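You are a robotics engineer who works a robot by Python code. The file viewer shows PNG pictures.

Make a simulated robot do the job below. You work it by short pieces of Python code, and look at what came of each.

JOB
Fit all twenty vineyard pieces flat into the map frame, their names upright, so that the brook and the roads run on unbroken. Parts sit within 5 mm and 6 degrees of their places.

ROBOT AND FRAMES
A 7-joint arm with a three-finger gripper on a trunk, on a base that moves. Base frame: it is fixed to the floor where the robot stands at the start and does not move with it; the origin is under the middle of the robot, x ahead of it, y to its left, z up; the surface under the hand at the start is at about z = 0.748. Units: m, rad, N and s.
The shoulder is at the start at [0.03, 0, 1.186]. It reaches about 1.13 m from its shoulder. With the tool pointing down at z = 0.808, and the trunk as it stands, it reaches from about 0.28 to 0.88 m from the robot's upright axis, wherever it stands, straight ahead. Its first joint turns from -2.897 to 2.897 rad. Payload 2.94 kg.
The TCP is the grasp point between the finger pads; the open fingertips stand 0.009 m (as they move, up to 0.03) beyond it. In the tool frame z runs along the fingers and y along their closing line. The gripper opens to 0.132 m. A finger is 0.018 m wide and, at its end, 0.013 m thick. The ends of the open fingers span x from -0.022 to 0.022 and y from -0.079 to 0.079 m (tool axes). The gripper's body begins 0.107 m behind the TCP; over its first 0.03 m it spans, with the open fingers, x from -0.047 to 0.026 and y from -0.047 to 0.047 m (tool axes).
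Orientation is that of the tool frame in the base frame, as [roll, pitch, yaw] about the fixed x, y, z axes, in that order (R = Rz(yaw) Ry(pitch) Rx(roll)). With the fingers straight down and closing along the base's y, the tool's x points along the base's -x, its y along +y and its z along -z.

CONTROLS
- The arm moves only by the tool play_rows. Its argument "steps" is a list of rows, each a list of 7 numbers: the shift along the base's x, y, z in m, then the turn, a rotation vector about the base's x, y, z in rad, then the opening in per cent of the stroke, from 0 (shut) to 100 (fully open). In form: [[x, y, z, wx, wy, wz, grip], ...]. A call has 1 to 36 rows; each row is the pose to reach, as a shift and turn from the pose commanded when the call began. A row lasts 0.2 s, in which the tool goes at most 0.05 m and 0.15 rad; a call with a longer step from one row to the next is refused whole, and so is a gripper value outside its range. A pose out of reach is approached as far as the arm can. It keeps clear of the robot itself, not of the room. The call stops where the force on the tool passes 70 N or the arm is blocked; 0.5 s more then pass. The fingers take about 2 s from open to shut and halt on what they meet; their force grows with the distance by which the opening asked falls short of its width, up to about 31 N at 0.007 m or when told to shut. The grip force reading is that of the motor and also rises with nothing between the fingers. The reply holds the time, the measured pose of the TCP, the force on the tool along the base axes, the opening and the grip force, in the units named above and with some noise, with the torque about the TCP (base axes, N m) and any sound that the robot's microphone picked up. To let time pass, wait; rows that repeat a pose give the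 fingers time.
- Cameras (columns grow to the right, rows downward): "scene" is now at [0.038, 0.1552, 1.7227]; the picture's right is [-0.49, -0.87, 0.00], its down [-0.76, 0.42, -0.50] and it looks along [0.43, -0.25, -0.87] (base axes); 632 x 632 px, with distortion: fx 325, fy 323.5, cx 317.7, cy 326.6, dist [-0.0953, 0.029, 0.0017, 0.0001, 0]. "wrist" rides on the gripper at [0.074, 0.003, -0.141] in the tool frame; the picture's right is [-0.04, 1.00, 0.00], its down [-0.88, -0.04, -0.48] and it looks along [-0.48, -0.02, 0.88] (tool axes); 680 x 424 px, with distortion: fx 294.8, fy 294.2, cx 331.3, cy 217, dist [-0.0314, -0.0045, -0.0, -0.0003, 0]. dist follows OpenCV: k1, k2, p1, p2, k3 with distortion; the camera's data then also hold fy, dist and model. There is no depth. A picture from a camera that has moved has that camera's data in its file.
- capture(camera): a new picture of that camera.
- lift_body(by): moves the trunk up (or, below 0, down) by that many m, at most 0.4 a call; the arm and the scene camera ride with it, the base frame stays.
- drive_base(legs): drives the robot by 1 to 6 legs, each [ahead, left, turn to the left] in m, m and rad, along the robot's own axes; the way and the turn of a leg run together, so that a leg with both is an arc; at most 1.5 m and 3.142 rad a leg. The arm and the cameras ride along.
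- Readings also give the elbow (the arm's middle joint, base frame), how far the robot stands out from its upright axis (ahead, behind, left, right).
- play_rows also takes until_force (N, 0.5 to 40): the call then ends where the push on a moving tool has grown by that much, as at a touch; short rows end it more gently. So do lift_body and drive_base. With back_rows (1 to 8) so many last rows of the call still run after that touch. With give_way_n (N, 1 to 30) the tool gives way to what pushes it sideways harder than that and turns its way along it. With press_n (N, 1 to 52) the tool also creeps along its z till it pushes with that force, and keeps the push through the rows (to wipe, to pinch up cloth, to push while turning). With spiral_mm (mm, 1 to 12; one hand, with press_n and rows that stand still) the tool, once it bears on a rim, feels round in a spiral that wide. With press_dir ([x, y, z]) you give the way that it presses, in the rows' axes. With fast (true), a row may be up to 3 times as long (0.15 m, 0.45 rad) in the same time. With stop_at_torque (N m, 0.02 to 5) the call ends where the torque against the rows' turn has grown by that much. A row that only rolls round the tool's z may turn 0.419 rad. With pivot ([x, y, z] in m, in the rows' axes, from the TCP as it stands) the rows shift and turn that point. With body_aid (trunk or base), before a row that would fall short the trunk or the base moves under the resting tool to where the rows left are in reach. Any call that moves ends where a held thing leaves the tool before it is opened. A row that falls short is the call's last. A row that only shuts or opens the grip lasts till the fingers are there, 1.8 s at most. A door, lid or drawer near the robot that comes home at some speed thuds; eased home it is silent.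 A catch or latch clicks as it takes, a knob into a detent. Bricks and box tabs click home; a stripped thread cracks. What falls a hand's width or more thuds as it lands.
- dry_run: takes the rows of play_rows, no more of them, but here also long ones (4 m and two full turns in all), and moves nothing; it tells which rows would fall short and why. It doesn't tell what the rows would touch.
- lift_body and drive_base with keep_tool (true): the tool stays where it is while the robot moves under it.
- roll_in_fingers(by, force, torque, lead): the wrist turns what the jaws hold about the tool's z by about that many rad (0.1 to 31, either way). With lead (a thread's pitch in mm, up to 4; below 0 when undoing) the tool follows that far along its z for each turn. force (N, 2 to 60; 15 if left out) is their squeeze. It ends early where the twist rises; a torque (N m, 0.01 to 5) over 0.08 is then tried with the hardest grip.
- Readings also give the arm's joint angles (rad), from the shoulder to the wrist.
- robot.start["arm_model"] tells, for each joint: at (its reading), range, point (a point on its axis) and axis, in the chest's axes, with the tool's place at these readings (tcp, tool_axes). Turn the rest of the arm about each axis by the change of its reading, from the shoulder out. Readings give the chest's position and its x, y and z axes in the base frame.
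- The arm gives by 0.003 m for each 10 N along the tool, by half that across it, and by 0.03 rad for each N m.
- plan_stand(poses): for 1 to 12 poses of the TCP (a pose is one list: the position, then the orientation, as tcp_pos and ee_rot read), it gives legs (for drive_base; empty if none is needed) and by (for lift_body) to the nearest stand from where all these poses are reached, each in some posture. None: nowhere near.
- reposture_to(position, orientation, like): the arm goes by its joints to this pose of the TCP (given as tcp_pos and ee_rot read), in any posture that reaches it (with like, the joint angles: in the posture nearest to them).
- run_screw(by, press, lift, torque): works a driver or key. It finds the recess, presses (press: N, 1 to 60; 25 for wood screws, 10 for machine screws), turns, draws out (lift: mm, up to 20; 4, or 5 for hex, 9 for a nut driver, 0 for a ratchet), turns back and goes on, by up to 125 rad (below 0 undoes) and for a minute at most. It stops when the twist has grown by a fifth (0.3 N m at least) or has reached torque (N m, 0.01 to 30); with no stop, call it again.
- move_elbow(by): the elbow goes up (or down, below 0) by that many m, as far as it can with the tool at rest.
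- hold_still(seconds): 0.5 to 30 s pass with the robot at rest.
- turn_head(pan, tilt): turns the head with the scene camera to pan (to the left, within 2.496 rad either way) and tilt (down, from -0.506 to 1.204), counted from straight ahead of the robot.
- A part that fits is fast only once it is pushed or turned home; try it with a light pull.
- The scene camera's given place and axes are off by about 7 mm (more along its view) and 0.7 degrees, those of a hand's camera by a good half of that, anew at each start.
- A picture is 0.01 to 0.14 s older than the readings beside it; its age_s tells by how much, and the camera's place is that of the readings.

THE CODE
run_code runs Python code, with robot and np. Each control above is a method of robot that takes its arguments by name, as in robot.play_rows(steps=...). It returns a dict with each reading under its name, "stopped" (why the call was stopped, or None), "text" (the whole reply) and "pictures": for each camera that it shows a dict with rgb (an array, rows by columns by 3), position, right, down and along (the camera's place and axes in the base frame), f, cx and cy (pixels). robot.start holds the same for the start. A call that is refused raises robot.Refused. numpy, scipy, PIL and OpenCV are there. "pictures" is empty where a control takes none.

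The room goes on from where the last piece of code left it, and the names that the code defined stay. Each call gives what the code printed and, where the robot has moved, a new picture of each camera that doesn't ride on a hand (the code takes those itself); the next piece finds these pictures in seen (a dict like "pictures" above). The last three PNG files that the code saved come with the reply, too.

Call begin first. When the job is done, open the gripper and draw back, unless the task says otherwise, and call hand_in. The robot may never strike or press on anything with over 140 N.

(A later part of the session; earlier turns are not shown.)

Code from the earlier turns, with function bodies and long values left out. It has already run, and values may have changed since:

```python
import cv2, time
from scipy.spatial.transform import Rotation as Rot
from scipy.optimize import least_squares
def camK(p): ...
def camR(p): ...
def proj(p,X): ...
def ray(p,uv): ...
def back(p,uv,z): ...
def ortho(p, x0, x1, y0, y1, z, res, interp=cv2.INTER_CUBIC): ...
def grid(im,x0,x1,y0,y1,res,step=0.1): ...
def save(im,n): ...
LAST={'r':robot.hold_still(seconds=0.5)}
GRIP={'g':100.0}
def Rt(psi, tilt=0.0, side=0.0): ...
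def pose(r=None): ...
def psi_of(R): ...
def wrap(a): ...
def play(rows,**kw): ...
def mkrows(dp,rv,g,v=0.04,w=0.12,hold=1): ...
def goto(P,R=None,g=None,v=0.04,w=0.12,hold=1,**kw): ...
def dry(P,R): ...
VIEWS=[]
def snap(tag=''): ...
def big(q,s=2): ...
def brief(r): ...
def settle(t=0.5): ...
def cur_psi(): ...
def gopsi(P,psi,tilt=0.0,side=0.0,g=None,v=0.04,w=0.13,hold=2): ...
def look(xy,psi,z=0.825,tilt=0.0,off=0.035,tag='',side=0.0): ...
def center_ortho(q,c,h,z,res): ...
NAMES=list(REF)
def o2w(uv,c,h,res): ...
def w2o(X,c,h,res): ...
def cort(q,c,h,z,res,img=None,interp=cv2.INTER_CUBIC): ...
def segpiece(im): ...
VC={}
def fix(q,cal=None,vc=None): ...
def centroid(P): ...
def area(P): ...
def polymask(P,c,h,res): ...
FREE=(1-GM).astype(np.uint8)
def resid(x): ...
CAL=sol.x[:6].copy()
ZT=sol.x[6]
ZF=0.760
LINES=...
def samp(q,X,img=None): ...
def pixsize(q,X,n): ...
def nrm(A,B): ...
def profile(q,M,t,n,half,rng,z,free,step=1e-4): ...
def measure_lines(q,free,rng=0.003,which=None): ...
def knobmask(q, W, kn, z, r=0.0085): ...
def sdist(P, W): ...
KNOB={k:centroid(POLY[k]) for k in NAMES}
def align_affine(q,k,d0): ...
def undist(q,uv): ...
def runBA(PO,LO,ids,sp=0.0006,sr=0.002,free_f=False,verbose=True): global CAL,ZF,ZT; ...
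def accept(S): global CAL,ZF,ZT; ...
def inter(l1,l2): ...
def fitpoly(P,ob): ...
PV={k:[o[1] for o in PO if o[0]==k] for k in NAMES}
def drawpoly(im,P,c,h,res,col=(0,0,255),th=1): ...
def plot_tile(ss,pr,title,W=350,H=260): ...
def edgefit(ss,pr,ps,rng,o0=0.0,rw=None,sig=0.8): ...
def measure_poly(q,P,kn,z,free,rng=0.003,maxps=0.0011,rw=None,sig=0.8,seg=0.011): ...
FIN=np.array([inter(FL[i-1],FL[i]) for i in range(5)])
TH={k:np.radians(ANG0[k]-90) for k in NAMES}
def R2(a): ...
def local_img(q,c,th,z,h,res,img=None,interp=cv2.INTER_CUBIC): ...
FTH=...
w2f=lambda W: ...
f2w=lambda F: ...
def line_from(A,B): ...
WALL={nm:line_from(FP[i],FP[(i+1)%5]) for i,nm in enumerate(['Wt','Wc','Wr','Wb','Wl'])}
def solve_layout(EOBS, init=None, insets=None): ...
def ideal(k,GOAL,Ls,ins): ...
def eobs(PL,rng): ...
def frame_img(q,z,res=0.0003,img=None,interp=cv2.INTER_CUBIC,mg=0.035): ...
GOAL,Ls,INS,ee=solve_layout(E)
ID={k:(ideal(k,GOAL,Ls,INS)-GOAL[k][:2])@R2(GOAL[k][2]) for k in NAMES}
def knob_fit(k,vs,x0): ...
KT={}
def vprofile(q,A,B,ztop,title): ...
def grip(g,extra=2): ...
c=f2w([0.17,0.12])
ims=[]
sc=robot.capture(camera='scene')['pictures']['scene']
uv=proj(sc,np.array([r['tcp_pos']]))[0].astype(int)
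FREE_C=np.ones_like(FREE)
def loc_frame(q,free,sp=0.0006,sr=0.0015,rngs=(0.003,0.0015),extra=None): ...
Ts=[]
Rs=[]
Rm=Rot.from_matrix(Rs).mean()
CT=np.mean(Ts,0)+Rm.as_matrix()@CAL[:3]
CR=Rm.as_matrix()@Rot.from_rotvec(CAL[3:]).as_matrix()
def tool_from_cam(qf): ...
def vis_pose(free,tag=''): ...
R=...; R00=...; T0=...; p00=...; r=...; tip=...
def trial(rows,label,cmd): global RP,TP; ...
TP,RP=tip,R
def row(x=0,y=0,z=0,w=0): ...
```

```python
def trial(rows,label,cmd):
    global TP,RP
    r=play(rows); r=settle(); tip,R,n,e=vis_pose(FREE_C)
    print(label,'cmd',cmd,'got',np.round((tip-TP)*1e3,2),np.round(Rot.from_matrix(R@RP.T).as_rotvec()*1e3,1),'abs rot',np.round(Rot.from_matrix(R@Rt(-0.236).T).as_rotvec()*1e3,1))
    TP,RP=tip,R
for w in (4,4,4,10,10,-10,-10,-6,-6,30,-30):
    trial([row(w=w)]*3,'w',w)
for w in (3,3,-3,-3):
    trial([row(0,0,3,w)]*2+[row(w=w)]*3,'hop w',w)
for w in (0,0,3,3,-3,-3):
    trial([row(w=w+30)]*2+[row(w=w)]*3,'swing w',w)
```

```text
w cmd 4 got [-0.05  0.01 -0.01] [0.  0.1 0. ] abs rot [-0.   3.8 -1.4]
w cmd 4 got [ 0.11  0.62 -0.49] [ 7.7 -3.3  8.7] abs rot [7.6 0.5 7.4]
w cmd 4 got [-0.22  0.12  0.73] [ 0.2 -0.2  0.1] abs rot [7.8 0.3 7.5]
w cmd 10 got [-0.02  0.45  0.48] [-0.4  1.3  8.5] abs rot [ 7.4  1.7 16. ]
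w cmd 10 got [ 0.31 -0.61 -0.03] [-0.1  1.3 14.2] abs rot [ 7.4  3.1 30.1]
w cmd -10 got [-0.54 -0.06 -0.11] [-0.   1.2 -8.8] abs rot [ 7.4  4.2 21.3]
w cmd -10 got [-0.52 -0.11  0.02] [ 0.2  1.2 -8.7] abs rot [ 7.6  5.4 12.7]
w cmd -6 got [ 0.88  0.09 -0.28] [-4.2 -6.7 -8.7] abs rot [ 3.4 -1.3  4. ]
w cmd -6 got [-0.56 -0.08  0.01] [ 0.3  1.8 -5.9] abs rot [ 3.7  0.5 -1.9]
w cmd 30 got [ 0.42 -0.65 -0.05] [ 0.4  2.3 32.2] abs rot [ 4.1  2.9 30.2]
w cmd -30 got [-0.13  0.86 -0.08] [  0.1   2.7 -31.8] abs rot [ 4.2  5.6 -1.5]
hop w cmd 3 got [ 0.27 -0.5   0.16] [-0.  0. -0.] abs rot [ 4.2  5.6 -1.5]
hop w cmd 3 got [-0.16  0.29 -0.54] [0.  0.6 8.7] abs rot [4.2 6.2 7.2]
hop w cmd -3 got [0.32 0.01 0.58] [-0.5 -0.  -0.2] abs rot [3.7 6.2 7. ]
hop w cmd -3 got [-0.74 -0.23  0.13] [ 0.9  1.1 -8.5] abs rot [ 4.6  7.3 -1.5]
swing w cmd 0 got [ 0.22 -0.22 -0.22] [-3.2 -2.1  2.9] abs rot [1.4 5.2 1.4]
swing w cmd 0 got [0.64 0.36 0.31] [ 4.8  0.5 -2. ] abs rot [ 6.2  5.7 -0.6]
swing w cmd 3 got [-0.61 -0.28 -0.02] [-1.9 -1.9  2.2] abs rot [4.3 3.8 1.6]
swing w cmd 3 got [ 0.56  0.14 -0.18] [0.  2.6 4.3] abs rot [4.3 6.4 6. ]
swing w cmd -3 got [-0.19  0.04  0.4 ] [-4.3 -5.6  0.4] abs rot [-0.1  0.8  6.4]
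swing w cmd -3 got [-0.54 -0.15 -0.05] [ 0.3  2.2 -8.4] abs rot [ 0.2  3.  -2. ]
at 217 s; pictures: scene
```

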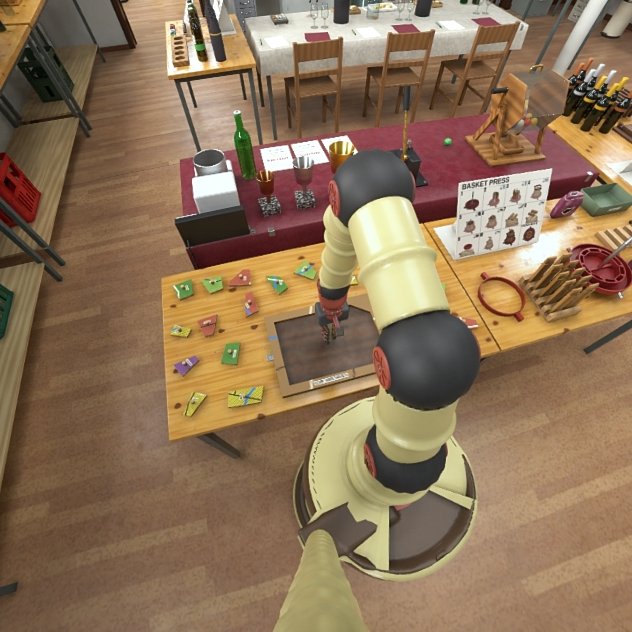

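```python
def touch(dz,F=3.0,step=0.002,**kw):
    n=int(np.ceil(abs(dz)/step)); rows=[[0,0,dz*(i+1)/n,0,0,0,GRIP['g']] for i in range(n)]
    r=robot.play_rows(steps=rows,until_force=F,**kw); LAST['r']=r; return r
r=touch(-0.03,3.0,0.0015); print(r['text'])
r=settle(); brief(r); tip,R,n,e=vis_pose(FREE_C); p,R=tool_from_cam(fix(VIEWS[-1])); print('vision tcp',p,n,e,'floor',ZF-0.012)
save(big(VIEWS[-1]),'a.png')
for i in range(4):
    r=play([[0,0,0.0007,0,0,0,GRIP['g']]]*3); r=settle(1.0); vis_pose(FREE_C); p,R=tool_from_cam(fix(VIEWS[-1])); print(p,r['force'],r['tcp_pos'])
r=play([[0,0,0.03,0,0,0,GRIP['g']]]*3); brief(r)
```

```text
time_s: 221.0
tcp_pos: [0.4559, -0.1196, 0.7756]
ee_rot: [-3.14, 0.0, 2.902]
force: [-0.3, -1.0, 1.3]
ft_torque: [-0.01, -0.04, -0.01]
gripper_width: 0.0117
gripper_force: 0.2
joint angles: [0.274, 0.382, 0.833, 1.709, 0.0, 0.216, -0.037]
elbow: [0.3259, -0.0808, 1.4432]
joints allow a turn about the tool's z of: [2.967, -2.967]
trunk travel left (down, up): [-0.258, 0.282]
robot x, y, heading: [-0.0014, 0.002, -0.001]
stands out: [0.512, 0.27, 0.272, 0.27]
chest position: [0.0042, -0.0009, 1.1929]
chest axes: [[1.0, 0.0, -0.0041], [0.0, 1.0, 0.0002], [0.0041, -0.0002, 1.0]]
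head pan, tilt: [-0.511, 1.045]
stopped in row 19: the force on the tool changed by as much as was asked; the commanded pose now lies on the row's line, as far along as the tool got
221.5 [0.4559, -0.1196, 0.7756] [-3.14, 0.0, 2.902] F [0.3, -1.0, 1.4] w 0.0117 0.1 q [0.274, 0.382, 0.833, 1.709, 0.002, 0.216, -0.037]
vision tcp [ 0.45549884 -0.11896184  0.77621538] 20 0.03127926034036181 floor 0.7495286568871984
[ 0.45549645 -0.11853761  0.77670401] [0.0, 0.9, 0.3] [0.4545, -0.1181, 0.7775]
[ 0.45588121 -0.11956425  0.77720144] [-0.1, 0.1, -0.3] [0.4549, -0.1194, 0.7766]
[ 0.45588504 -0.11889326  0.77785795] [0.1, -0.3, -0.5] [0.4548, -0.1199, 0.7773]
[ 0.45533675 -0.11904276  0.77885003] [-0.5, 0.5, 0.6] [0.4552, -0.1193, 0.78]
229.2 [0.456, -0.1189, 0.8088] [-3.14, -0.002, 2.904] F [0.1, 0.2, 0.0] w 0.0119 0.1 q [0.274, 0.314, 0.806, 1.752, 0.002, 0.269, -0.037]
at 229 s; pictures: scene, a.png
```

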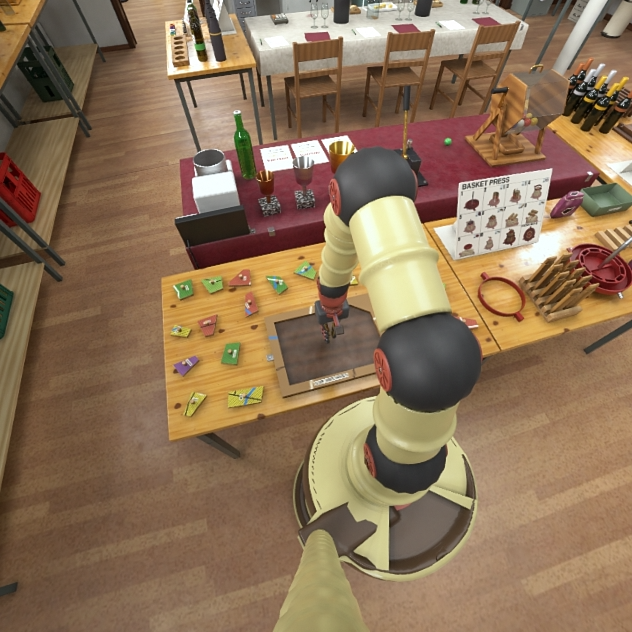

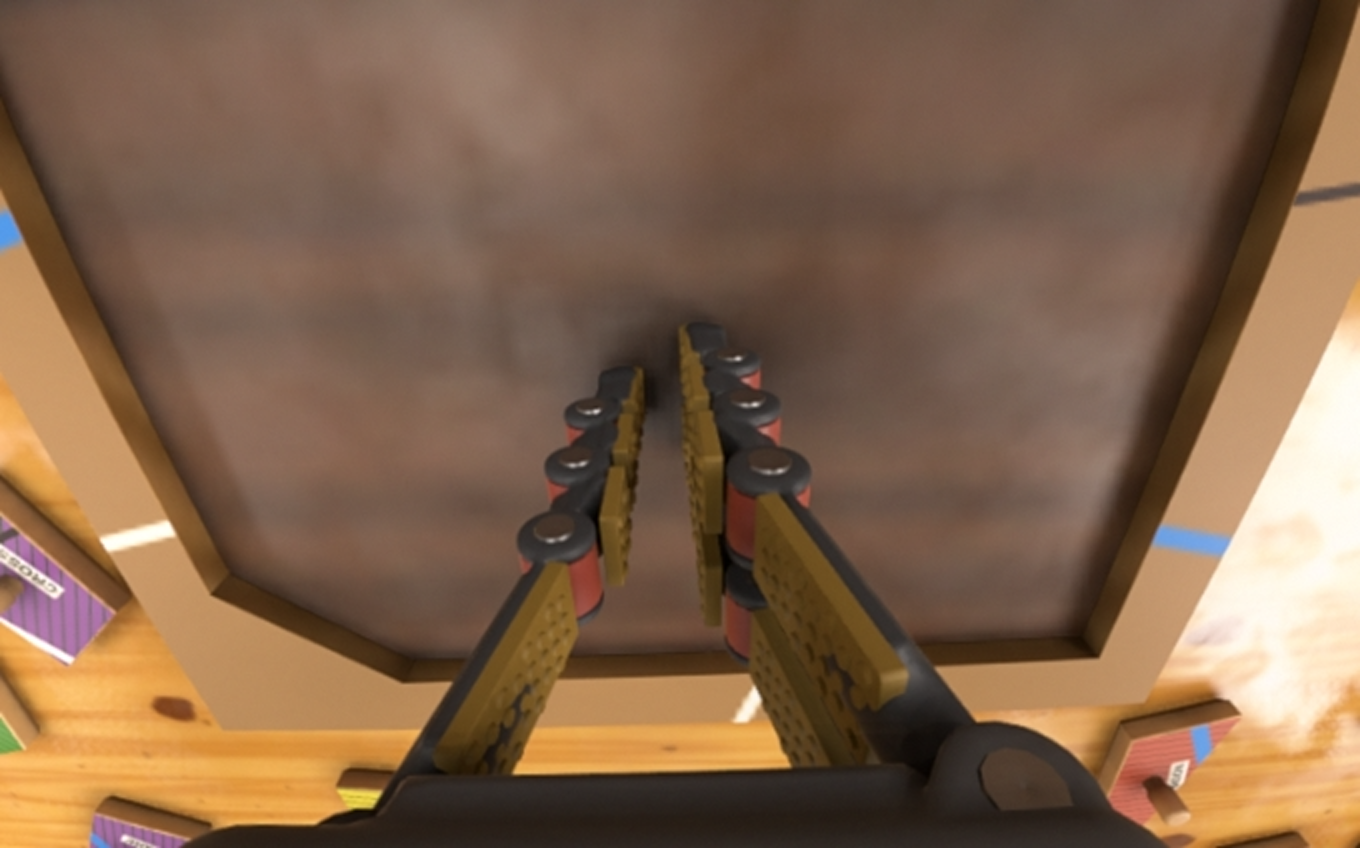

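```python
from scipy.optimize import linprog
qf=fix(VIEWS[-5]); p_,R_=tool_from_cam(qf)
for uv in [(643/2,367/2),(680/2,325/2),(598/2,375/2),(725/2,330/2)]:
    d=R_.T@ray(qf,[uv])[0]; print('tip in tool',np.round((CT+d*(0.027-CT[2])/d[2])*1e3,1))
def place_poly(k,x): return ID[k]@R2(x[2]).T+x[:2]
NOM={k:place_poly(k,GOAL[k]) for k in NAMES}
def segdist(P,Q):
    best=(1e9,None)
    for A_,B_ in ((P,Q),(Q,P)):
        for i in range(len(A_)):
            a_,b_=A_[i],A_[(i+1)%len(A_)]; d=b_-a_; f=np.clip((B_-a_)@d/(d@d),0,1); X=a_+f[:,None]*d; e=np.linalg.norm(B_-X,axis=1); j=e.argmin()
            if e[j]<best[0]: best=(e[j],(X[j]+B_[j])/2)
    return best
def sepaxis(P,Q):
    best=(-1e9,None)
    for A_,B_,s_ in ((P,Q,1),(Q,P,-1)):
        for i in range(len(A_)):
            n=-nrm(A_[i],A_[(i+1)%len(A_)])[1]; d=((B_-A_[i])@n).min()
            if d>best[0]: best=(d,n*s_)
    return best
CON=[]  # (a,b,point,normal from a to b,gap)
for i,a_ in enumerate(NAMES):
    P=NOM[a_]
    for c,(an,d) in WALL.items():
        n=np.array([np.cos(an),np.sin(an)]); n,d=(n,d) if n@[0.17,0.12]<d else (-n,-d)
        for V in P:
            if d-n@V<0.012: CON.append((a_,None,V,n,d-n@V))
    for b_ in NAMES[i+1:]:
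        Q=NOM[b_]; ds,X=segdist(P,Q)
        if ds>0.010: continue
        g_,n=sepaxis(P,Q); t=np.array([-n[1],n[0]])
        pa=P[P@n>(P@n).max()-2e-4]@t; pb=Q[Q@n<(Q@n).min()+2e-4]@t
        lo,hi=max(pa.min(),pb.min()),min(pa.max(),pb.max())
        pts=[X+t*(lo-X@t),X+t*(hi-X@t)] if hi>lo else [X]
        for V in pts: CON.append((a_,b_,V,n,g_))
def jac(k,V,n): r_=V-GOAL[k][:2]; return np.array([n[0],n[1],(-r_[1]*n[0]+r_[0]*n[1])])
def planLP(order,fixed={},extra=0.0,cap=3.0,dmax=2.5,thmax=0.0,ymax=6.0,lastonly=None,reg=0.02):
    # mm units; order: pieces still to be laid; fixed: displacement of those already laid
    idx={k:i for i,k in enumerate(order)}; N=len(order); nv=10*N+1
    X=lambda k:slice(3*idx[k],3*idx[k]+3); Y=lambda k:slice(3*N+3*idx[k],3*N+3*idx[k]+3); Cc=lambda k:6*N+idx[k]
    A=[];b=[]
    for a_,b_,V,n,g_ in CON:
        g_=g_*1e3+extra*(1 if b_ is None else 2)
        for mode in ('final','ins'):
            ks=[k for k in (a_,b_) if k in idx]
            if not ks: continue
            late=max(ks,key=lambda k:idx[k]); row_=np.zeros(nv); rhs=g_
            for k,s_ in ((a_,1),(b_,-1)):
                if k is None: continue
                J=s_*jac(k,V,n)
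                if k in fixed: rhs-=J@fixed[k]
                elif mode=='ins' and k==late: row_[Y(k)]=J
                else: row_[X(k)]=J
            if mode=='ins': row_[Cc(late)]=1
            A.append(row_); b.append(rhs)
    for k in order:
        if lastonly is None or k in lastonly:
            row_=np.zeros(nv); row_[-1]=1; row_[Cc(k)]=-1; A.append(row_); b.append(0)
        for j in range(3):
            for s_ in (1,-1):
                row_=np.zeros(nv); row_[3*idx[k]+j]=s_*(1 if j<2 else 0.04); row_[7*N+3*idx[k]+j]=-1; A.append(row_); b.append(0)
    bounds=[(-dmax,dmax),(-dmax,dmax),(-thmax,thmax)]*N+[(-ymax,ymax),(-ymax,ymax),(-thmax,thmax)]*N+[(-2,cap)]*N+[(0,None)]*(3*N)+[(None,None)]
    c=np.zeros(nv); c[-1]=-10; c[6*N:7*N]=-1 if lastonly is None else [-1.0*(k in lastonly) for k in order]; c[7*N:10*N]=reg
    so=linprog(c,A_ub=np.array(A),b_ub=b,bounds=bounds,method='highs')
    if so.x is None: return None
    return so.x[-1],{k:so.x[X(k)] for k in order},{k:so.x[Y(k)] for k in order},{k:so.x[Cc(k)] for k in order}
for k in NAMES:
    o=[x for x in NAMES if x!=k]+[k]
    print(k,round(planLP(o,lastonly=[k])[0],2),round(planLP(o,lastonly=[k],extra=0.2)[0],2))
```

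```text
tip in tool [ 7.7 -4.9 27. ]
tip in tool [20.8  7.  27. ]
tip in tool [  5.6 -19.1  27. ]
tip in tool [18.6 20.5 27. ]
CROSS 1.43 2.03
HILL 1.84 2.64
MILL 2.05 2.4
BEE 1.89 2.31
OWL 1.87 2.17
HARE 1.74 2.33
LIME 2.3 3.0
PLUM 2.05 2.42
WELL 2.06 3.0
LARK 2.27 3.0
MOON 1.88 2.25
ROSE 1.94 2.31
STONE 2.12 2.88
BROOK 1.54 2.16
CHAPEL 1.78 2.22
OAK 1.53 2.15
SUN 1.47 2.1
FOX 1.86 2.16
CLAY 1.8 2.49
SAND 1.86 2.16
at 229 s; pictures: none, as the robot has not moved
```

```python
import random
def score(o):
    r_=planLP(o,cap=2.8,extra=0.05)
    if r_ is None: return -1e9,None
    pen=sum(o.index(a_)>o.index(b_) for a_ in ('OWL','MILL','HARE','PLUM') for b_ in ('CLAY','SAND'))
    return 10*r_[0]+sum(r_[3].values())-0.3*pen,r_
order='CHAPEL OWL BEE FOX MILL HARE PLUM OAK BROOK MOON SUN ROSE SAND CLAY CROSS STONE HILL WELL LIME LARK'.split()
bs,br=score(order); print(bs,br[0]); random.seed(1); t0=time.time(); it=0
while time.time()-t0<50:
    o=list(order); k=o.pop(random.randrange(1,20)); o.insert(random.randrange(1,20),k); s_,r_=score(o); it+=1
    if s_>bs+1e-3: order,bs,br=o,s_,r_
print(it,bs,br[0],order)
for k in order: print(k,np.round(br[1][k][:2],2),np.round(br[2][k][:2],2),round(br[3][k],2))
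TEX={}; TRES=0.00025; THH=0.072
for k in NAMES:
    acc=0;wt=0
    for v in PV[k]:
        q=fix(VIEWS[v]); im,Lc,W=local_img(q,KNOB[k],TH[k],ZT,THH,TRES)
        vis=local_img(q,KNOB[k],TH[k],ZT,THH,TRES,FREE,cv2.INTER_NEAREST)[0]
        ps=max(pixsize(q,np.r_[KNOB[k],ZT],np.array([np.cos(a_),np.sin(a_)])) for a_ in (0,0.8,1.57,2.36))
        m=(knobmask(q,W,KT[k][:2],ZT,0.0068)&(vis>0)).astype(np.float32); m=cv2.GaussianBlur(cv2.erode(m,np.ones((3,3))),(0,0),1.0)**4
        inside=(sdist(ID[k],Lc)>0.002)&(m>0.9); gain=150/im[inside].mean()
        w=m[...,None]*(0.0008/ps)**6; acc=acc+im*gain*w; wt=wt+w
    TEX[k]=(acc/np.maximum(wt,1e-9)).astype(np.float32); TEX[k][wt[...,0]<1e-4]=0
ims=[cv2.resize(np.clip(TEX[k],0,255).astype(np.uint8),(280,280),interpolation=cv2.INTER_AREA) for k in NAMES]
save(np.vstack([np.hstack(ims[i:i+5]) for i in (0,5,10,15)]),'a.png')
```

```text
55.138604936845276 1.1148265979759813
4411 63.669124822019654 1.4773487996857266 ['CHAPEL', 'BEE', 'MOON', 'SUN', 'FOX', 'MILL', 'HARE', 'PLUM', 'BROOK', 'OAK', 'ROSE', 'OWL', 'SAND', 'CLAY', 'CROSS', 'STONE', 'WELL', 'LIME', 'LARK', 'HILL']
CHAPEL [-0.74  0.74] [ 6. -6.] 2.8
BEE [-1.89 -0.74] [-6.  6.] 2.8
MOON [ 0.56 -2.5 ] [-6.  6.] 2.8
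SUN [-1.25 -0.74] [-6.  6.] 2.8
FOX [0.74 0.34] [-6. -6.] 2.8
MILL [-0.    0.74] [ 3.24 -6.  ] 2.8
HARE [-0.74  1.38] [ 6. -6.] 2.8
PLUM [-0.61 -0.65] [-6.  6.] 2.8
BROOK [1.11 0.74] [ 2.89 -6.  ] 2.8
OAK [1.11 0.74] [-0.24 -6.  ] 1.64
ROSE [ 0.05 -0.74] [-6.  6.] 2.8
OWL [-0.   -0.74] [1.39 6.  ] 2.12
SAND [ 0.74 -0.  ] [-1.08 -1.03] 1.81
CLAY [-0.74 -1.37] [6.   1.07] 2.49
CROSS [ 1.19 -0.  ] [-0.1  -0.08] 1.48
STONE [-0.89  1.34] [ 2.35 -6.  ] 2.8
WELL [-0.54 -1.3 ] [-6.    2.26] 2.8
LIME [-0.   -0.46] [-0.57  6.  ] 2.8
LARK [-0.   -1.12] [-0.65  0.54] 1.48
HILL [-0. -0.] [ 0.37 -0.17] 1.48
at 229 s; pictures: a.png
```

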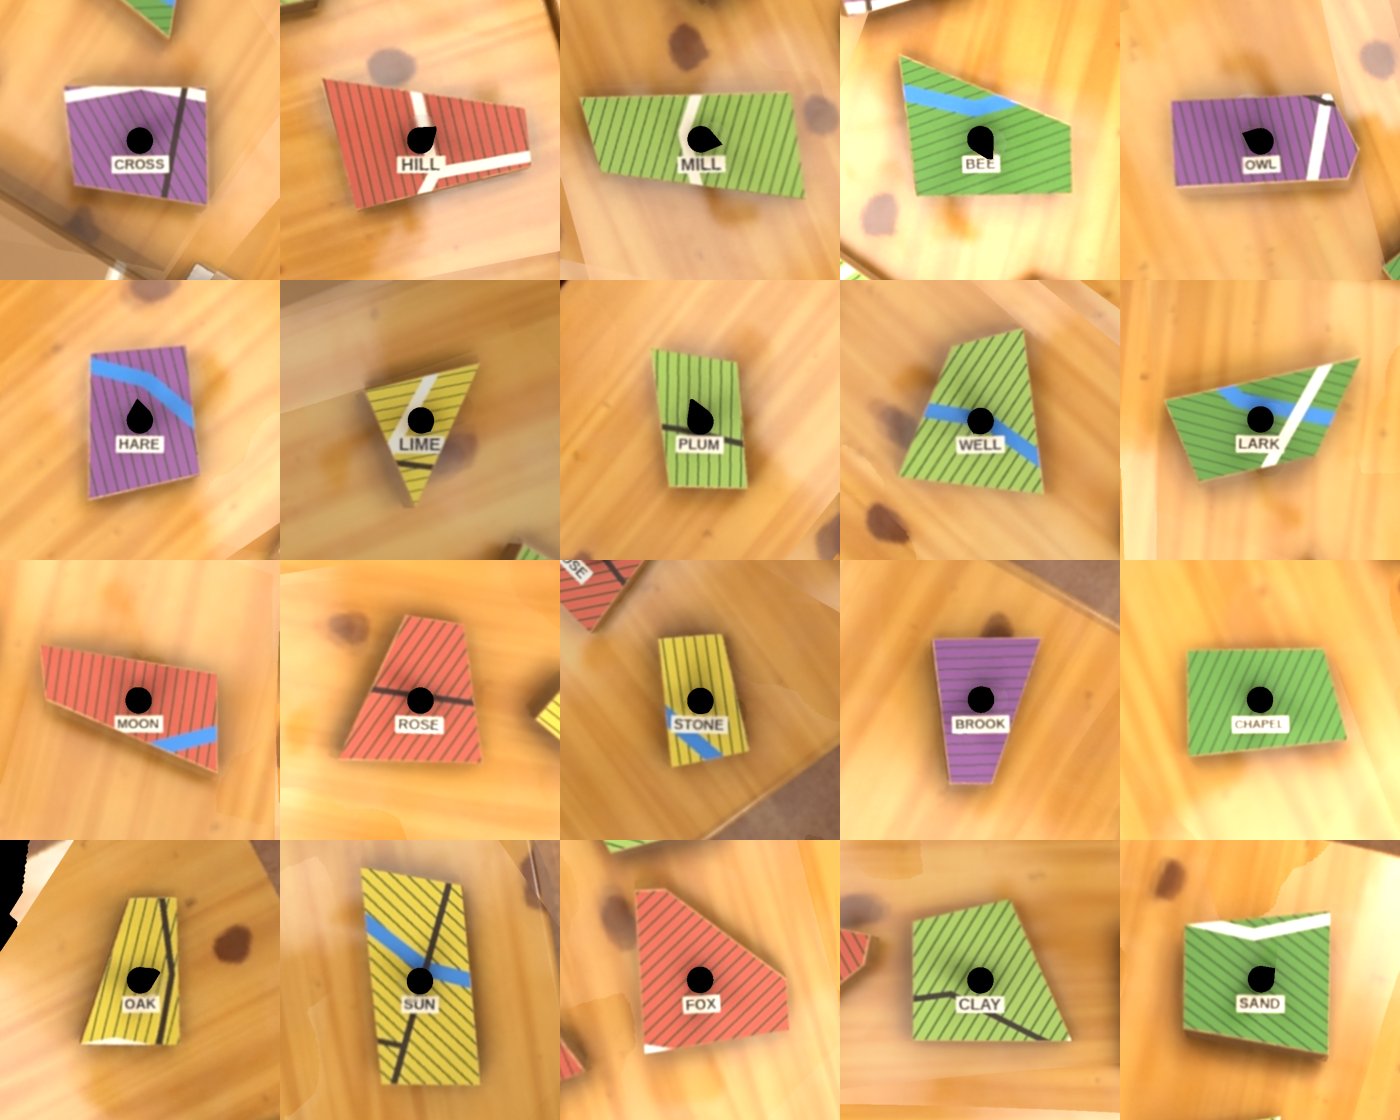

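```python
WN=[]
for c,(an,d) in WALL.items():
    n=np.array([np.cos(an),np.sin(an)]); WN.append((n,d) if n@[0.17,0.12]<d else (-n,-d))
def constraints(k,x,placed,reach=0.03):
    # linear limits n.dx <= gap for shifting piece k (pose x) among the placed ones
    P=place_poly(k,x); out=[]
    for (n,d),c in zip(WN,WALL):
        g_=d-(P@n).max()
        if g_<reach: out.append((n,g_,c))
    for b_,xb in placed.items():
        if b_==k: continue
        g_,n=sepaxis(P,place_poly(b_,xb))
        if g_<reach and segdist(P,place_poly(b_,xb))[0]<reach: out.append((n,g_,b_))
    return out
def packed(k,placed,dirn,gap=0.0,dmax=0.0025):
    cs=constraints(k,GOAL[k],placed,0.008); A=np.array([c[0] for c in cs]).reshape(-1,2); b=np.array([c[1]-gap for c in cs])*1e3
    A4=np.r_[np.c_[A,np.zeros((len(A),2))],[[1,0,-1,0],[-1,0,-1,0],[0,1,0,-1],[0,-1,0,-1]]]
    so=linprog([-dirn[0],-dirn[1],0.03,0.03],A_ub=A4,b_ub=np.r_[b,0,0,0,0],bounds=[(-dmax*1e3,dmax*1e3)]*2+[(0,None)]*2)
    return GOAL[k]+np.r_[so.x[:2]*1e-3,0]
def entry(k,x,placed,cap=0.003,ymax=0.012):
    cs=constraints(k,x,placed,0.018); A=np.array([c[0] for c in cs]); b=np.array([c[1] for c in cs])*1e3
    A4=np.r_[np.c_[A,np.zeros((len(A),2)),np.ones(len(A))],[[1,0,-1,0,0],[-1,0,-1,0,0],[0,1,0,-1,0],[0,-1,0,-1,0]]]
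    so=linprog([0,0,0.02,0.02,-1],A_ub=A4,b_ub=np.r_[b,0,0,0,0],bounds=[(-ymax*1e3,ymax*1e3)]*2+[(0,None)]*2+[(None,cap*1e3)])
    return x+np.r_[so.x[:2]*1e-3,0],so.x[4]
DIRS=dict(FOX=(1,1),SAND=(1,1),MOON=(1,1),BEE=(1,-1),OAK=(1,1),BROOK=(1,1),CROSS=(1,1),SUN=(1,-1),CHAPEL=(-1,1),MILL=(1,1),HARE=(-1,1),HILL=(1,1),STONE=(-1,1),OWL=(-1,-1),PLUM=(1,-1),ROSE=(1,-1),CLAY=(-1,-1),WELL=(1,-1),LIME=(0,-1),LARK=(0,0))
def sim(order,placed=None,show=True):
    placed=dict(placed or {}); out=[]
    for k in order:
        x=packed(k,placed,DIRS[k],0.00005); y,c=entry(k,x,placed); placed[k]=x; out.append(c)
        if show: print(k,np.round((x-GOAL[k])[:2]*1e3,2),np.round((y-x)[:2]*1e3,1),round(c,2))
    return out
ORDER='CHAPEL OWL FOX OAK BROOK MILL HARE ROSE PLUM SAND MOON BEE CROSS SUN HILL STONE CLAY WELL LIME LARK'.split()
DIRS['ROSE']=(-0.2,-1); DIRS['PLUM']=(-1,-1)
sim(ORDER)
print()
ORDER2='CHAPEL BEE MOON SUN PLUM ROSE OWL MILL HARE FOX SAND CROSS OAK BROOK HILL STONE CLAY WELL LIME LARK'.split()
D1=dict(DIRS); DIRS.update(MOON=(1,-1),SUN=(1,-1),PLUM=(1,-1),ROSE=(1,-1),MILL=(-1,1),SAND=(1,-1),CROSS=(1,-1),HILL=(1,1))
sim(ORDER2)
```

```text
CHAPEL [-0.64  0.64] [ 2.9 -3. ] 3.0
OWL [-0.64 -0.64] [3. 3.] 3.0
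FOX [0.64 0.3 ] [-3.  -2.6] 3.0
OAK [1.12 0.64] [-2.9 -2.9] 3.0
BROOK [1.64 0.64] [-4.2 -2.9] 3.0
MILL [2.13 0.64] [-1.3 -1.5] 1.54
HARE [-0.64  1.13] [ 2.9 -2.7] 3.0
ROSE [-1.17 -0.64] [4.5 3. ] 3.0
PLUM [-1.67 -0.64] [2.5 3. ] 3.0
SAND [0.64 0.79] [-3.  -3.3] 3.0
MOON [0.64 1.29] [-3.  -2.5] 3.0
BEE [ 0.64 -0.64] [-8.5  2.9] 3.0
CROSS [1.12 1.13] [-0.2 -0.2] 0.24
SUN [ 1.13 -0.64] [-2.1  1.3] 1.35
HILL [1.6  1.21] [-1.2 -1.2] 1.38
STONE [-1.12  1.08] [  3.9 -12. ] 2.45
CLAY [-0.64 -1.13] [5.8 2. ] 2.11
WELL [ 1.71 -1.52] [-1.5  1.5] 1.38
LIME [-0.9  -1.25] [0.  7.4] 3.0
LARK [0. 0.] [ 0.  -0.1] 1.44

CHAPEL [-0.64  0.64] [ 2.9 -3. ] 3.0
BEE [ 0.64 -0.64] [-2.9  2.9] 3.0
MOON [ 0.64 -1.17] [-2.9  4.5] 3.0
SUN [ 1.07 -0.64] [-3.3  2.9] 3.0
PLUM [ 1.56 -0.64] [-3.3  2.9] 3.0
ROSE [ 2.06 -0.64] [-3.5  2.9] 3.0
OWL [-0.64 -0.64] [3.  6.7] 3.0
MILL [-1.14  0.64] [ 3.8 -3. ] 3.0
HARE [-0.64  1.13] [ 2.9 -2.7] 3.0
FOX [0.64 0.3 ] [-3.  -2.6] 3.0
SAND [ 0.64 -1.67] [-1.1  1.3] 1.12
CROSS [ 1.12 -1.14] [-3.   3.5] 3.0
OAK [1.12 0.64] [-1.1 -1.1] 1.17
BROOK [1.64 0.64] [-1.6 -1.1] 1.17
HILL [1.41 0.73] [-1.1 -1. ] 1.24
STONE [-1.12  1.08] [  3.7 -12. ] 2.3
CLAY [-0.64 -1.13] [5.8 2. ] 2.11
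WELL [ 1.61 -1.07] [-1.1  1.1] 1.0
LIME [ 0.  -2.5] [0.6 5.2] 3.0
LARK [0. 0.] [ 0.5 -0.7] 1.72
at 229 s; pictures: none, as the robot has not moved
```

```python
DIRS=dict(D1)
ORDER='CHAPEL OWL FOX OAK BROOK MILL HARE ROSE PLUM SAND CROSS MOON BEE SUN HILL STONE CLAY WELL LIME LARK'.split()
def sc(o):
    try: c=np.array(sim(o,show=False))
    except Exception: return -1e9
    pen=sum(o.index(a_)>o.index(b_) for a_ in ('OWL','MILL','HARE','PLUM') for b_ in ('CLAY','SAND'))
    return -np.exp(-2.5*(c-1.4)).sum()-0.15*pen
bs=sc(ORDER); print(bs); t0=time.time(); it=0
while time.time()-t0<100:
    o=list(ORDER); Dold=dict(DIRS); it+=1
    if random.random()<0.7: k=o.pop(random.randrange(1,20)); o.insert(random.randrange(1,20),k)
    else:
        k=random.choice([x for x in NAMES if x not in ('CHAPEL','OWL','FOX','BEE')])
    if k not in ('CHAPEL','OWL','FOX','BEE') and (o==ORDER or random.random()<0.4): DIRS[k]=random.choice([(1,1),(1,-1),(-1,1),(-1,-1)])
    s_=sc(o)
    if s_>bs+1e-3: ORDER,bs=o,s_
    else: DIRS=Dold
print(it,bs,ORDER,DIRS); sim(ORDER)
```

```text
-5.31498032033215
768 -3.046342040282199 ['CHAPEL', 'OWL', 'FOX', 'OAK', 'BROOK', 'MILL', 'HARE', 'ROSE', 'SAND', 'CROSS', 'MOON', 'BEE', 'SUN', 'PLUM', 'WELL', 'CLAY', 'STONE', 'HILL', 'LIME', 'LARK'] {'FOX': (1, 1), 'SAND': (1, 1), 'MOON': (1, 1), 'BEE': (1, -1), 'OAK': (1, 1), 'BROOK': (1, 1), 'CROSS': (1, 1), 'SUN': (1, 1), 'CHAPEL': (-1, 1), 'MILL': (1, 1), 'HARE': (-1, 1), 'HILL': (-1, 1), 'STONE': (-1, 1), 'OWL': (-1, -1), 'PLUM': (-1, -1), 'ROSE': (-0.2, -1), 'CLAY': (-1, -1), 'WELL': (1, -1), 'LIME': (0, -1), 'LARK': (0, 0)}
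CHAPEL [-0.64  0.64] [ 2.9 -3. ] 3.0
OWL [-0.64 -0.64] [3. 3.] 3.0
FOX [0.64 0.3 ] [-3.  -2.6] 3.0
OAK [1.12 0.64] [-2.9 -2.9] 3.0
BROOK [1.64 0.64] [-4.2 -2.9] 3.0
MILL [2.13 0.64] [-1.3 -1.5] 1.54
HARE [-0.64  1.13] [ 2.9 -2.7] 3.0
ROSE [-1.17 -0.64] [4.5 3. ] 3.0
SAND [0.64 0.79] [-3.  -3.3] 3.0
CROSS [1.12 1.13] [-2.9 -2.9] 3.0
MOON [0.64 1.29] [-3.  -2.5] 3.0
BEE [ 0.64 -0.64] [-8.5  2.9] 3.0
SUN [0.89 1.66] [-12.   -0.1] 2.2
PLUM [-1.67 -0.64] [ 0. 12.] 2.02
WELL [ 1.72 -1.52] [-3.3  3.4] 3.0
CLAY [-0.64 -1.13] [12.   2.7] 2.85
STONE [-1.12  1.08] [ 3.3 -2.6] 3.0
HILL [-1.41  1.69] [ 1.8 -1.6] 1.38
LIME [-0.9  -1.25] [0.  7.4] 3.0
LARK [0. 0.] [0.  0.1] 1.66
at 229 s; pictures: none, as the robot has not moved
```

```python
def mkT(x,y,z,yaw):
    T=np.eye(4); T[:2,:2]=R2(yaw); T[:3,3]=x,y,z; return T
def Tcam(q):
    T=np.eye(4); T[:3,:3]=camR(q); T[:3,3]=q['position']; return T
def cam_in(q,T):
    M=np.linalg.inv(T)@Tcam(q); o=dict(q); o['position']=M[:3,3]; o['right'],o['down'],o['along']=M[:3,0],M[:3,1],M[:3,2]; return o
def expT(d):
    T=np.eye(4); T[:3,:3]=Rot.from_rotvec(d[3:]).as_matrix(); T[:3,3]=d[:3]; return T
def logT(T): return np.r_[T[:3,3],Rot.from_matrix(T[:3,:3]).as_rotvec()]
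def yawT(T): return np.arctan2(T[1,0]-T[0,1],T[0,0]+T[1,1])
KL={k:0.5*((KT[k][:2]-KNOB[k])@R2(TH[k])+centroid(ID[k])) for k in NAMES}
TM={}
def mktemplate(k,tex,P,h):
    n=tex.shape[0]; valid=cv2.erode((tex.sum(-1)>30).astype(np.uint8),np.ones((5,5),np.uint8))
    t=cv2.GaussianBlur(tex,(0,0),0.8)[::2,::2]; valid=valid[::2,::2]>0
    U,V=np.meshgrid(np.arange(t.shape[1]),np.arange(t.shape[0])); Lc=np.stack([U*0.0005-h,h-V*0.0005],-1)
    sdv=sdist(P,Lc); ii=np.argwhere(sdv>-0.003); (a0,b0),(a1,b1)=ii.min(0),ii.max(0)+1; s_=(slice(a0,a1),slice(b0,b1))
    TM[k]=dict(t=t[s_].copy(),valid=valid[s_],L=Lc[s_],sd=sdv[s_])
for k in NAMES: mktemplate(k,TEX[k],ID[k],THH)
LABP=np.array([(-0.058,-0.0095),(0.058,-0.0095),(0.058,0.0095),(-0.058,0.0095)]); LABX=np.array([0.133,-0.0155,0])
acc=0
for v in (20,25,26): acc=acc+local_img(fix(VIEWS[v]),f2w(LABX[:2]),FTH,ZF,THH,TRES)[0].astype(np.float32)/3
mktemplate('LABEL',acc,LABP,THH)
def warp(qp,L,img,interp):
    uv=proj(qp,np.concatenate([L,np.zeros(L.shape[:2]+(1,))],-1)).astype(np.float32)
    return cv2.remap(img,uv[...,0],uv[...,1],interp)
def hp(A,m,s=6):
    w=cv2.GaussianBlur(m,(0,0),s)+1e-6; return A-cv2.GaussianBlur(A*m[...,None],(0,0),s)/w[...,None]
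def knob_hull(q,T,k,r=0.0075):
    an=np.linspace(0,6.283,16); c=KL[k]+r*np.c_[np.cos(an),np.sin(an)]
    X=np.r_[np.c_[c,np.zeros(16)],np.c_[c,np.full(16,0.020)]]@T[:3,:3].T+T[:3,3]; return proj(q,X)
def body_hull(q,T,k,m=0.001):
    P=ID[k]+(ID[k]/np.linalg.norm(ID[k],axis=1)[:,None])*m; N=len(P)
    X=np.r_[np.c_[P,np.zeros(N)],np.c_[P,np.full(N,-0.0105)]]@T[:3,:3].T+T[:3,3]; return proj(q,X)
def blank(free,uv):
    if (uv<-5000).any(): return free
    cv2.fillConvexPoly(free,cv2.convexHull(np.round(uv).astype(np.int32)),0); return free
def refine(q,k,T,free,prior=(0.01,0.01,0.003,0.03,0.03,0.3),iters=12,pocket=False,blurs=(2.0,0.7)):
    m_=TM[k]; L=m_['L']; T0=T.copy(); img=q['rgb'].astype(np.float32); Pi=np.diag(1/np.array(prior)**2)
    if k!='LABEL': free=blank(free.copy(),knob_hull(q,T,k))
    for bl in blurs:
      for it in range(iters):
        qp=cam_in(q,T); C=qp['position']
        m=(m_['sd']>0.0008)&m_['valid']&(cv2.erode(warp(qp,L,free,cv2.INTER_NEAREST),np.ones((3,3),np.uint8))>0)
        if pocket:
            W=(L+(C[:2]-L)*((ZF+0.0003-T[2,3])/C[2]))@T[:2,:2].T+T[:2,3]; m&=sdist(FIN,W)>0.001
        if m.sum()<500: return None
        mf=m.astype(np.float32); I=warp(qp,L,img,cv2.INTER_CUBIC)
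        def prep(A,b): 
            A=cv2.GaussianBlur(np.log(np.maximum(A,0)+40)*mf[...,None],(0,0),b)/(cv2.GaussianBlur(mf,(0,0),b)+1e-6)[...,None]; return hp(A,mf)
        Ih=prep(I,bl); Th=prep(m_['t'],bl)
        m2=cv2.erode(m.astype(np.uint8),np.ones((3,3),np.uint8))>0
        if m2.sum()<400: return None
        i_=Ih[m2]; t_=Th[m2]; ncc=(i_*t_).sum()/np.sqrt((i_*i_).sum()*(t_*t_).sum()); a_=np.sqrt((i_*i_).sum()/(t_*t_).sum())
        Gv,Gu=np.gradient(0.5*(Ih+a_*Th),axis=(0,1)); gx=Gu[m2]/0.0005; gy=-Gv[m2]/0.0005
        X=L[m2]; px=(X[:,0]-C[0])/C[2]; py=(X[:,1]-C[1])/C[2]; o=np.ones(len(X)); z_=0*o
        Sx=np.c_[o,z_,px,px*X[:,1],-px*X[:,0],-X[:,1]]; Sy=np.c_[z_,o,py,py*X[:,1],-py*X[:,0],X[:,0]]
        J=(gx[...,None]*Sx[:,None]+gy[...,None]*Sy[:,None]).reshape(-1,6); e=(i_-a_*t_).ravel()
        s_=max(1.5*np.median(abs(e)),0.004); w=1/(1+(e/(3*s_))**2)
        H=J.T@(J*w[:,None])/s_**2/60; g=J.T@(e*w)/s_**2/60
        d=-np.linalg.solve(H+Pi,g+Pi@logT(np.linalg.inv(T0)@T)); T=T@expT(d)
        if abs(d[:3]).max()<1e-5*bl and abs(d[3:]).max()<4e-4*bl: break
    return dict(T=T,H=H,ncc=float(ncc),n=int(m2.sum()),sig=np.sqrt(np.diag(np.linalg.inv(H+Pi))))
def coarse(q,k,T,free,rng=0.012,angs=(0,),res=0.001):
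    m_=TM[k]; t=cv2.GaussianBlur(m_['t']*m_['valid'][...,None],(0,0),1.0)[::2,::2]; L=m_['L'][::2,::2]
    M=((m_['sd']>-0.0025)&(cv2.erode(m_['valid'].astype(np.uint8),np.ones((7,7),np.uint8))>0))[::2,::2]&(np.linalg.norm(L,axis=-1)>0.008)
    t=t/np.maximum(t.sum(-1,keepdims=True),1)*3+np.log(t.mean(-1,keepdims=True)+40)*0.5
    nb=int(rng/res); U,V=np.meshgrid(np.arange(-nb,t.shape[1]+nb),np.arange(-nb,t.shape[0]+nb)); Lb=L[0,0]+np.stack([U*res,-V*res],-1); best=(-2,T)
    for a_ in angs:
        Ta=T@expT(np.r_[0,0,0,0,0,a_]); qp=cam_in(q,Ta); I=warp(qp,Lb,q['rgb'],cv2.INTER_LINEAR).astype(np.float32); F=warp(qp,Lb,free,cv2.INTER_NEAREST).astype(np.float32)
        I=I/np.maximum(I.sum(-1,keepdims=True),1)*3+np.log(I.mean(-1,keepdims=True)+40)*0.5
        Mf=M.astype(np.float32); cc=lambda A,B:cv2.matchTemplate(A.astype(np.float32),B.astype(np.float32),cv2.TM_CCORR)
        N=cc(F,Mf)+1e-3; num=0;d1=0;d2=0
        for c in range(3):
            i_=(I[...,c]-I[...,c].mean())*F; t_=(t[...,c]-t[...,c][M].mean())*Mf; si=cc(i_,Mf); st=cc(F,t_)
            num=num+cc(i_,t_)-si*st/N; d1=d1+cc(i_*i_,Mf)-si*si/N; d2=d2+cc(F,t_*t_)-st*st/N
        S=num/np.sqrt(np.maximum(d1*d2,1e-6)); S[N<0.3*M.sum()]=-1; j=np.unravel_index(S.argmax(),S.shape)
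        if S[j]>best[0]: best=(float(S[j]),Ta@expT(np.r_[(j[1]-nb)*res,-(j[0]-nb)*res,0,0,0,0]))
    return best
def finger_free(shiftpx=0):
    m=np.zeros((424,680),np.uint8)
    Lf=np.array([(598,372),(615,365),(645,365),(645,420),(632,520),(625,585),(603,590),(600,615),(580,625),(535,775),(390,780),(525,565),(516,540),(530,518),(552,510),(544,465),(568,440),(564,410),(598,393)])/2
    Rf=np.array([(678,322),(715,320),(728,345),(760,352),(764,385),(782,400),(782,448),(812,465),(812,500),(900,625),(975,722),(1040,725),(1100,790),(800,775),(752,690),(748,662),(724,645),(700,622),(682,480),(678,400)])/2
    for P,s_ in ((Lf,-1),(Rf,1)):
        for f in (0.8,1.0,1.2,1.4):
            Q=P.copy(); Q[:,0]+=s_*shiftpx*np.where(P[:,1]<215,min(f,1.15),f); cv2.fillPoly(m,[np.round(Q).astype(np.int32)],1)
    m[372:]=1; m[350:,450:560]=1
    m=cv2.dilate(m,np.ones((7,7),np.uint8)); f=(1-m).astype(np.uint8); f[:2]=0; f[:,:2]=0; f[:,-2:]=0; return f
def free_for(w): return FREE if w>0.12 else finger_free((w-0.0117)/2*294.8/0.186)
TAB={k:mkT(KNOB[k][0],KNOB[k][1],ZT,TH[k]) for k in NAMES}
t0=time.time()
for k in ['CHAPEL','FOX','OAK','BROOK','LIME','PLUM']:
    for v in PV[k][:3]:
        q=fix(VIEWS[v]); s_,T=coarse(q,k,TAB[k]@expT(np.r_[0.004,-0.005,0,0,0,0.04]),FREE,angs=(-0.08,-0.04,0,0.04,0.08)); o=refine(q,k,T,FREE)
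        print(k,v,round(s_,2),round(o['ncc'],2),np.round(logT(np.linalg.inv(TAB[k])@o['T'])*1e3,2),np.round(o['sig']*1e3,2))
print(time.time()-t0)
ims=[]
for v in VIEWS:
    if v['tag'] in ('grip35','grip22','grip10'):
        im=v['rgb'].copy(); im[free_for(v['gw'])==0]//=2; ims.append(im)
save(np.vstack(ims),'a.png')
```

```text
CHAPEL 17 0.98 0.99 [-0.    0.03  0.07  2.21 -0.57 -0.52] [0.01 0.01 0.06 3.02 2.15 0.3 ]
CHAPEL 18 0.85 0.99 [ 0.09 -0.02 -0.09  1.14 -1.09 -0.56] [0.24 0.06 0.28 1.27 1.45 0.97]
CHAPEL 19 0.85 0.97 [ 0.22  0.12 -0.25 -7.64 -0.36 -2.  ] [0.18 0.11 0.25 2.39 1.98 1.02]
FOX 13 0.75 0.97 [-0.03 -0.05  0.12  1.15  1.83 -0.21] [0.09 0.04 0.15 2.76 2.62 0.81]
FOX 36 0.94 1.0 [-0.01 -0.02 -0.01 -2.06  3.44  0.24] [0.01 0.   0.04 0.93 1.18 0.18]
FOX 37 0.92 0.99 [-0.01 -0.06 -0.2  -0.58 -1.73  0.46] [0.01 0.03 0.07 1.27 0.98 0.41]
OAK 18 0.99 1.0 [-0.02  0.01  0.12 -1.25  3.9  -0.33] [0.01 0.01 0.04 1.18 1.4  0.27]
OAK 33 0.53 0.96 [-0.07 -0.12  0.17 -3.64 -3.14 -1.79] [0.18 0.33 0.43 2.36 5.94 1.02]
BROOK 16 0.99 1.0 [ 0.02 -0.01 -0.07  1.55 -0.9   0.01] [0.01 0.   0.05 2.08 1.98 0.31]
BROOK 18 0.89 0.96 [-0.2   0.06  0.34 -2.94 17.15 -4.12] [0.12 0.04 0.18 2.61 2.58 1.09]
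BROOK 19 0.59 0.89 [ 0.09  0.09 -0.11  9.21 13.46  0.85] [0.39 0.08 0.3  3.09 2.36 1.66]
LIME 0 0.84 0.81 [-0.06  1.31  1.87 -7.45  8.24 -9.76] [0.22 1.86 2.37 8.38 9.93 6.53]
LIME 7 0.87 0.99 [-0.04 -0.    0.05 -0.41 -0.98 -0.32] [0.07 0.02 0.1  1.85 2.36 0.67]
LIME 9 0.96 1.0 [ 0.01 -0.04 -0.18 -3.29  3.11 -0.17] [0.02 0.04 0.24 4.62 5.12 0.82]
PLUM 9 0.86 0.97 [ 0.35 -0.22  0.55  2.55  0.52 -1.85] [0.35 0.21 0.57 2.53 4.42 1.49]
PLUM 10 0.99 1.0 [-0.03  0.02 -0.2  -1.77  3.79  0.36] [0.01 0.01 0.1  1.59 2.8  0.25]
PLUM 11 0.87 0.99 [0.   0.03 0.01 1.33 0.51 0.17] [0.01 0.07 0.09 2.06 0.99 0.37]
3.5083858966827393
at 229 s; pictures: a.png
```

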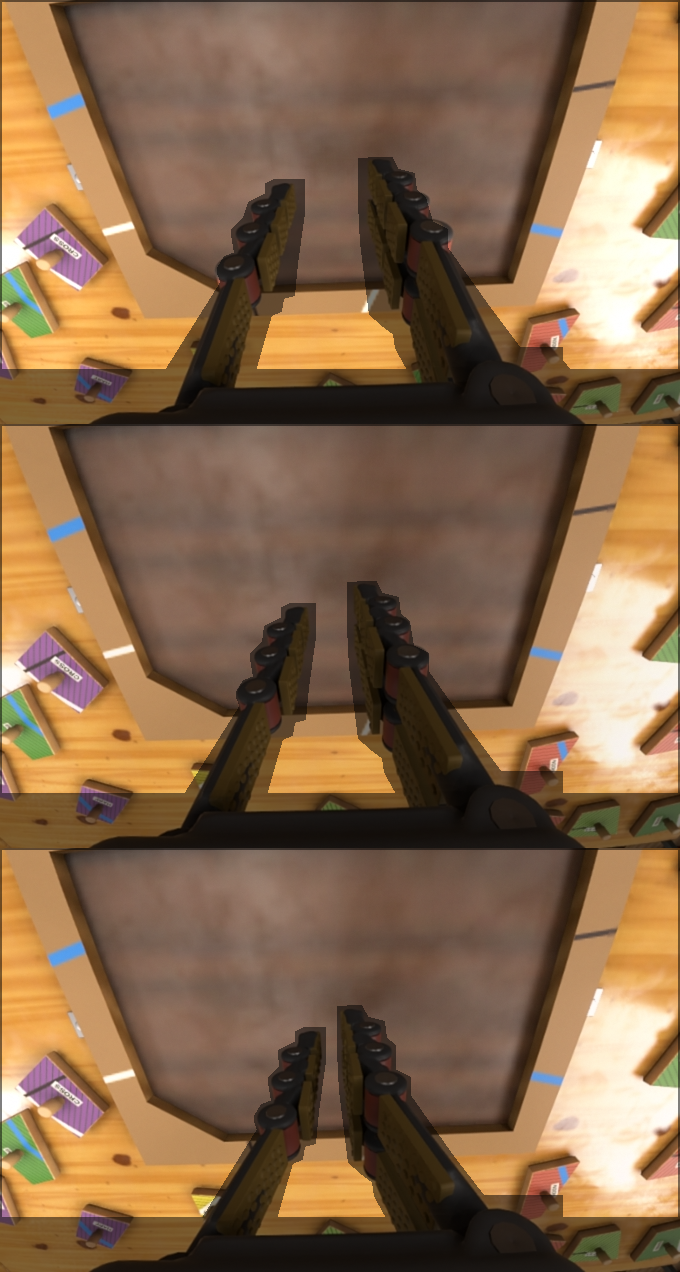

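```python
TIP=0.027; ZUP=0.845; KX,KY=0.0,0.0009; GCLR=0.003
PLACED={}; ZP=ZF-0.002
def Ttool(q):
    p_,R_=tool_from_cam(q); T=np.eye(4); T[:3,:3]=R_; T[:3,3]=p_; return T
def shift(dp,rv=(0,0,0),g=None,v=0.02,w=0.1,hold=2,**kw):
    if g is not None: GRIP['g']=float(g)
    return play(mkrows(np.array(dp,float),np.array(rv,float),GRIP['g'],v,w,hold),**kw)
def finger_clear(c,psi,others,w=0.024):
    # least distance from other knobs to the fingers' footprint
    best=1.0
    for o in others:
        d=(np.asarray(o)-c)@R2(psi); x,y=-d[0],d[1]
        for hx,y0,y1 in ((0.011,-(w/2+0.021),0),(0.023,0,w/2+0.021)):
            best=min(best,np.hypot(max(abs(x)-hx,0),max(y0-y,y-y1,0))-0.0063)
    return best
def choose_psi(k,Tp,pref=None):
    rb=np.array(LAST['r']['robot x, y, heading']); c=Tp[:2,3]; az=np.arctan2(*(c-rb[:2]-[0.03,0])[::-1]); cp=f2w(GOAL[k][:2])
    D=FTH+GOAL[k][2]-yawT(Tp); best=(-1e9,)
    pref=FTH+np.pi/2 if pref is None else pref
    for pp in pref+np.arange(-1.4,1.41,0.05):
        pk=az+wrap(pp-D-az)
        if abs(pk-az)>2.7: continue
        c1=finger_clear(cp,pp,[f2w(x[:2]) for b_,x in PLACED.items() if b_!=k]); c2=finger_clear(c,pk,[TAB[b_][:2,3] for b_ in TAB if b_!=k and b_ not in PLACED],0.036)
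        s_=min(c1,0.010)*300+min(c2,0.02)*100-abs(pp-pref)
        if s_>best[0]: best=(s_,pk,pp,c1,c2)
    return best[1:]
def find_on_table(k,q,free,T,wide=False):
    s_,Tc=coarse(q,k,T,free,0.015,angs=(-0.08,-0.04,0,0.04,0.08))
    o=refine(q,k,Tc,free,prior=(0.01,0.01,0.0015,0.003,0.003,0.3)) if s_>0.5 else None
    return s_,o
def overlay(q,items,s=2):
    im=big(q,s).copy()
    for k,T,col in items:
        P=ID[k]; N=len(P); pts=np.concatenate([np.linspace(P[i],P[(i+1)%N],6)[:-1] for i in range(N)])
        uv=proj(q,np.c_[pts,np.zeros(len(pts))]@T[:3,:3].T+T[:3,3])
        if (uv>-5000).all(): cv2.polylines(im,[np.round(((uv+0.5)*s-0.5)*16).astype(np.int32)],True,col,1,cv2.LINE_AA,shift=4)
    return im
ST={}
def approach(k,pref=None):
    pk,pp,c1,c2=choose_psi(k,TAB[k],pref); ST.clear(); ST.update(k=k,pk=pk,pp=pp)
    print(k,'psi pick %.2f place %.2f clear %.0f %.0f mm'%(pk,pp,c1*1e3,c2*1e3))
    c=TAB[k][:2,3]; assert LAST['r']['tcp_pos'][2]>0.83
    gopsi([c[0],c[1],ZUP],pk,g=27); shift([0,0,-0.025]); r=settle()
    q=fix(snap('pre '+k)); fr=free_for(r['gripper_width']); s_,o=find_on_table(k,q,fr,TAB[k])
    if o is None or o['ncc']<0.8:
        save(big(q),'a.png'); raise RuntimeError('piece not found %.2f'%s_)
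    T=o['T']; print(' found ncc %.2f/%.2f moved'%(s_,o['ncc']),np.round(logT(np.linalg.inv(TAB[k])@T)*1e3,1))
    TAB[k]=T; Tt=Ttool(q); Rd=Rt(psi_of(Tt[:3,:3])); kn=T[:3,:3]@np.r_[KL[k],0]+T[:3,3]
    Pd=kn-Rd@[KX,KY,TIP+GCLR]; d=Pd-Tt[:3,3]; rv=Rot.from_matrix(Rd@Tt[:3,:3].T).as_rotvec()
    if np.linalg.norm(rv)<0.006: rv=rv*0
    assert np.linalg.norm(d[:2])<0.025 and -0.045<d[2]<-0.02,d
    shift([d[0],d[1],-0.008],rv,hold=1)
    r=touch(d[2]+0.008,4.0,0.004)
    if r['stopped']: print(' touch while lowering:',r['stopped'],r['force']); raise RuntimeError('touched')
    return q
shift([0,0,0.036],g=27)
q=approach('CHAPEL'); r=settle(); brief(r); q2=fix(snap('at knob'))
o=refine(q2,'CHAPEL',TAB['CHAPEL'],free_for(r['gripper_width'])); Ti=np.linalg.inv(Ttool(q2))@o['T']; print(o['ncc'],np.round((Ti[:3,3]+Ti[:3,:2]@KL['CHAPEL'])*1e3,2),np.round(o['sig']*1e3,2))
save(overlay(q2,[('CHAPEL',o['T'],(0,0,255))]),'a.png')
```

```text
CHAPEL psi pick 0.95 place -0.24 clear 1000 110 mm
 found ncc 0.91/0.99 moved [ 0.3 -0.4 -0.  -0.6 -0.2 -0.3]
238.3 [0.5778, 0.1943, 0.7841] [-3.141, 0.0, -2.19] F [0.8, 0.3, -0.3] w 0.0361 0.0 q [-0.34, 0.597, 0.67, 1.407, 0.002, 0.463, -0.613]
0.9749888181686401 [-0.56  1.59 31.51] [0.04 0.11 0.23 7.71 7.37 2.42]
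at 238 s; pictures: scene, a.png
```

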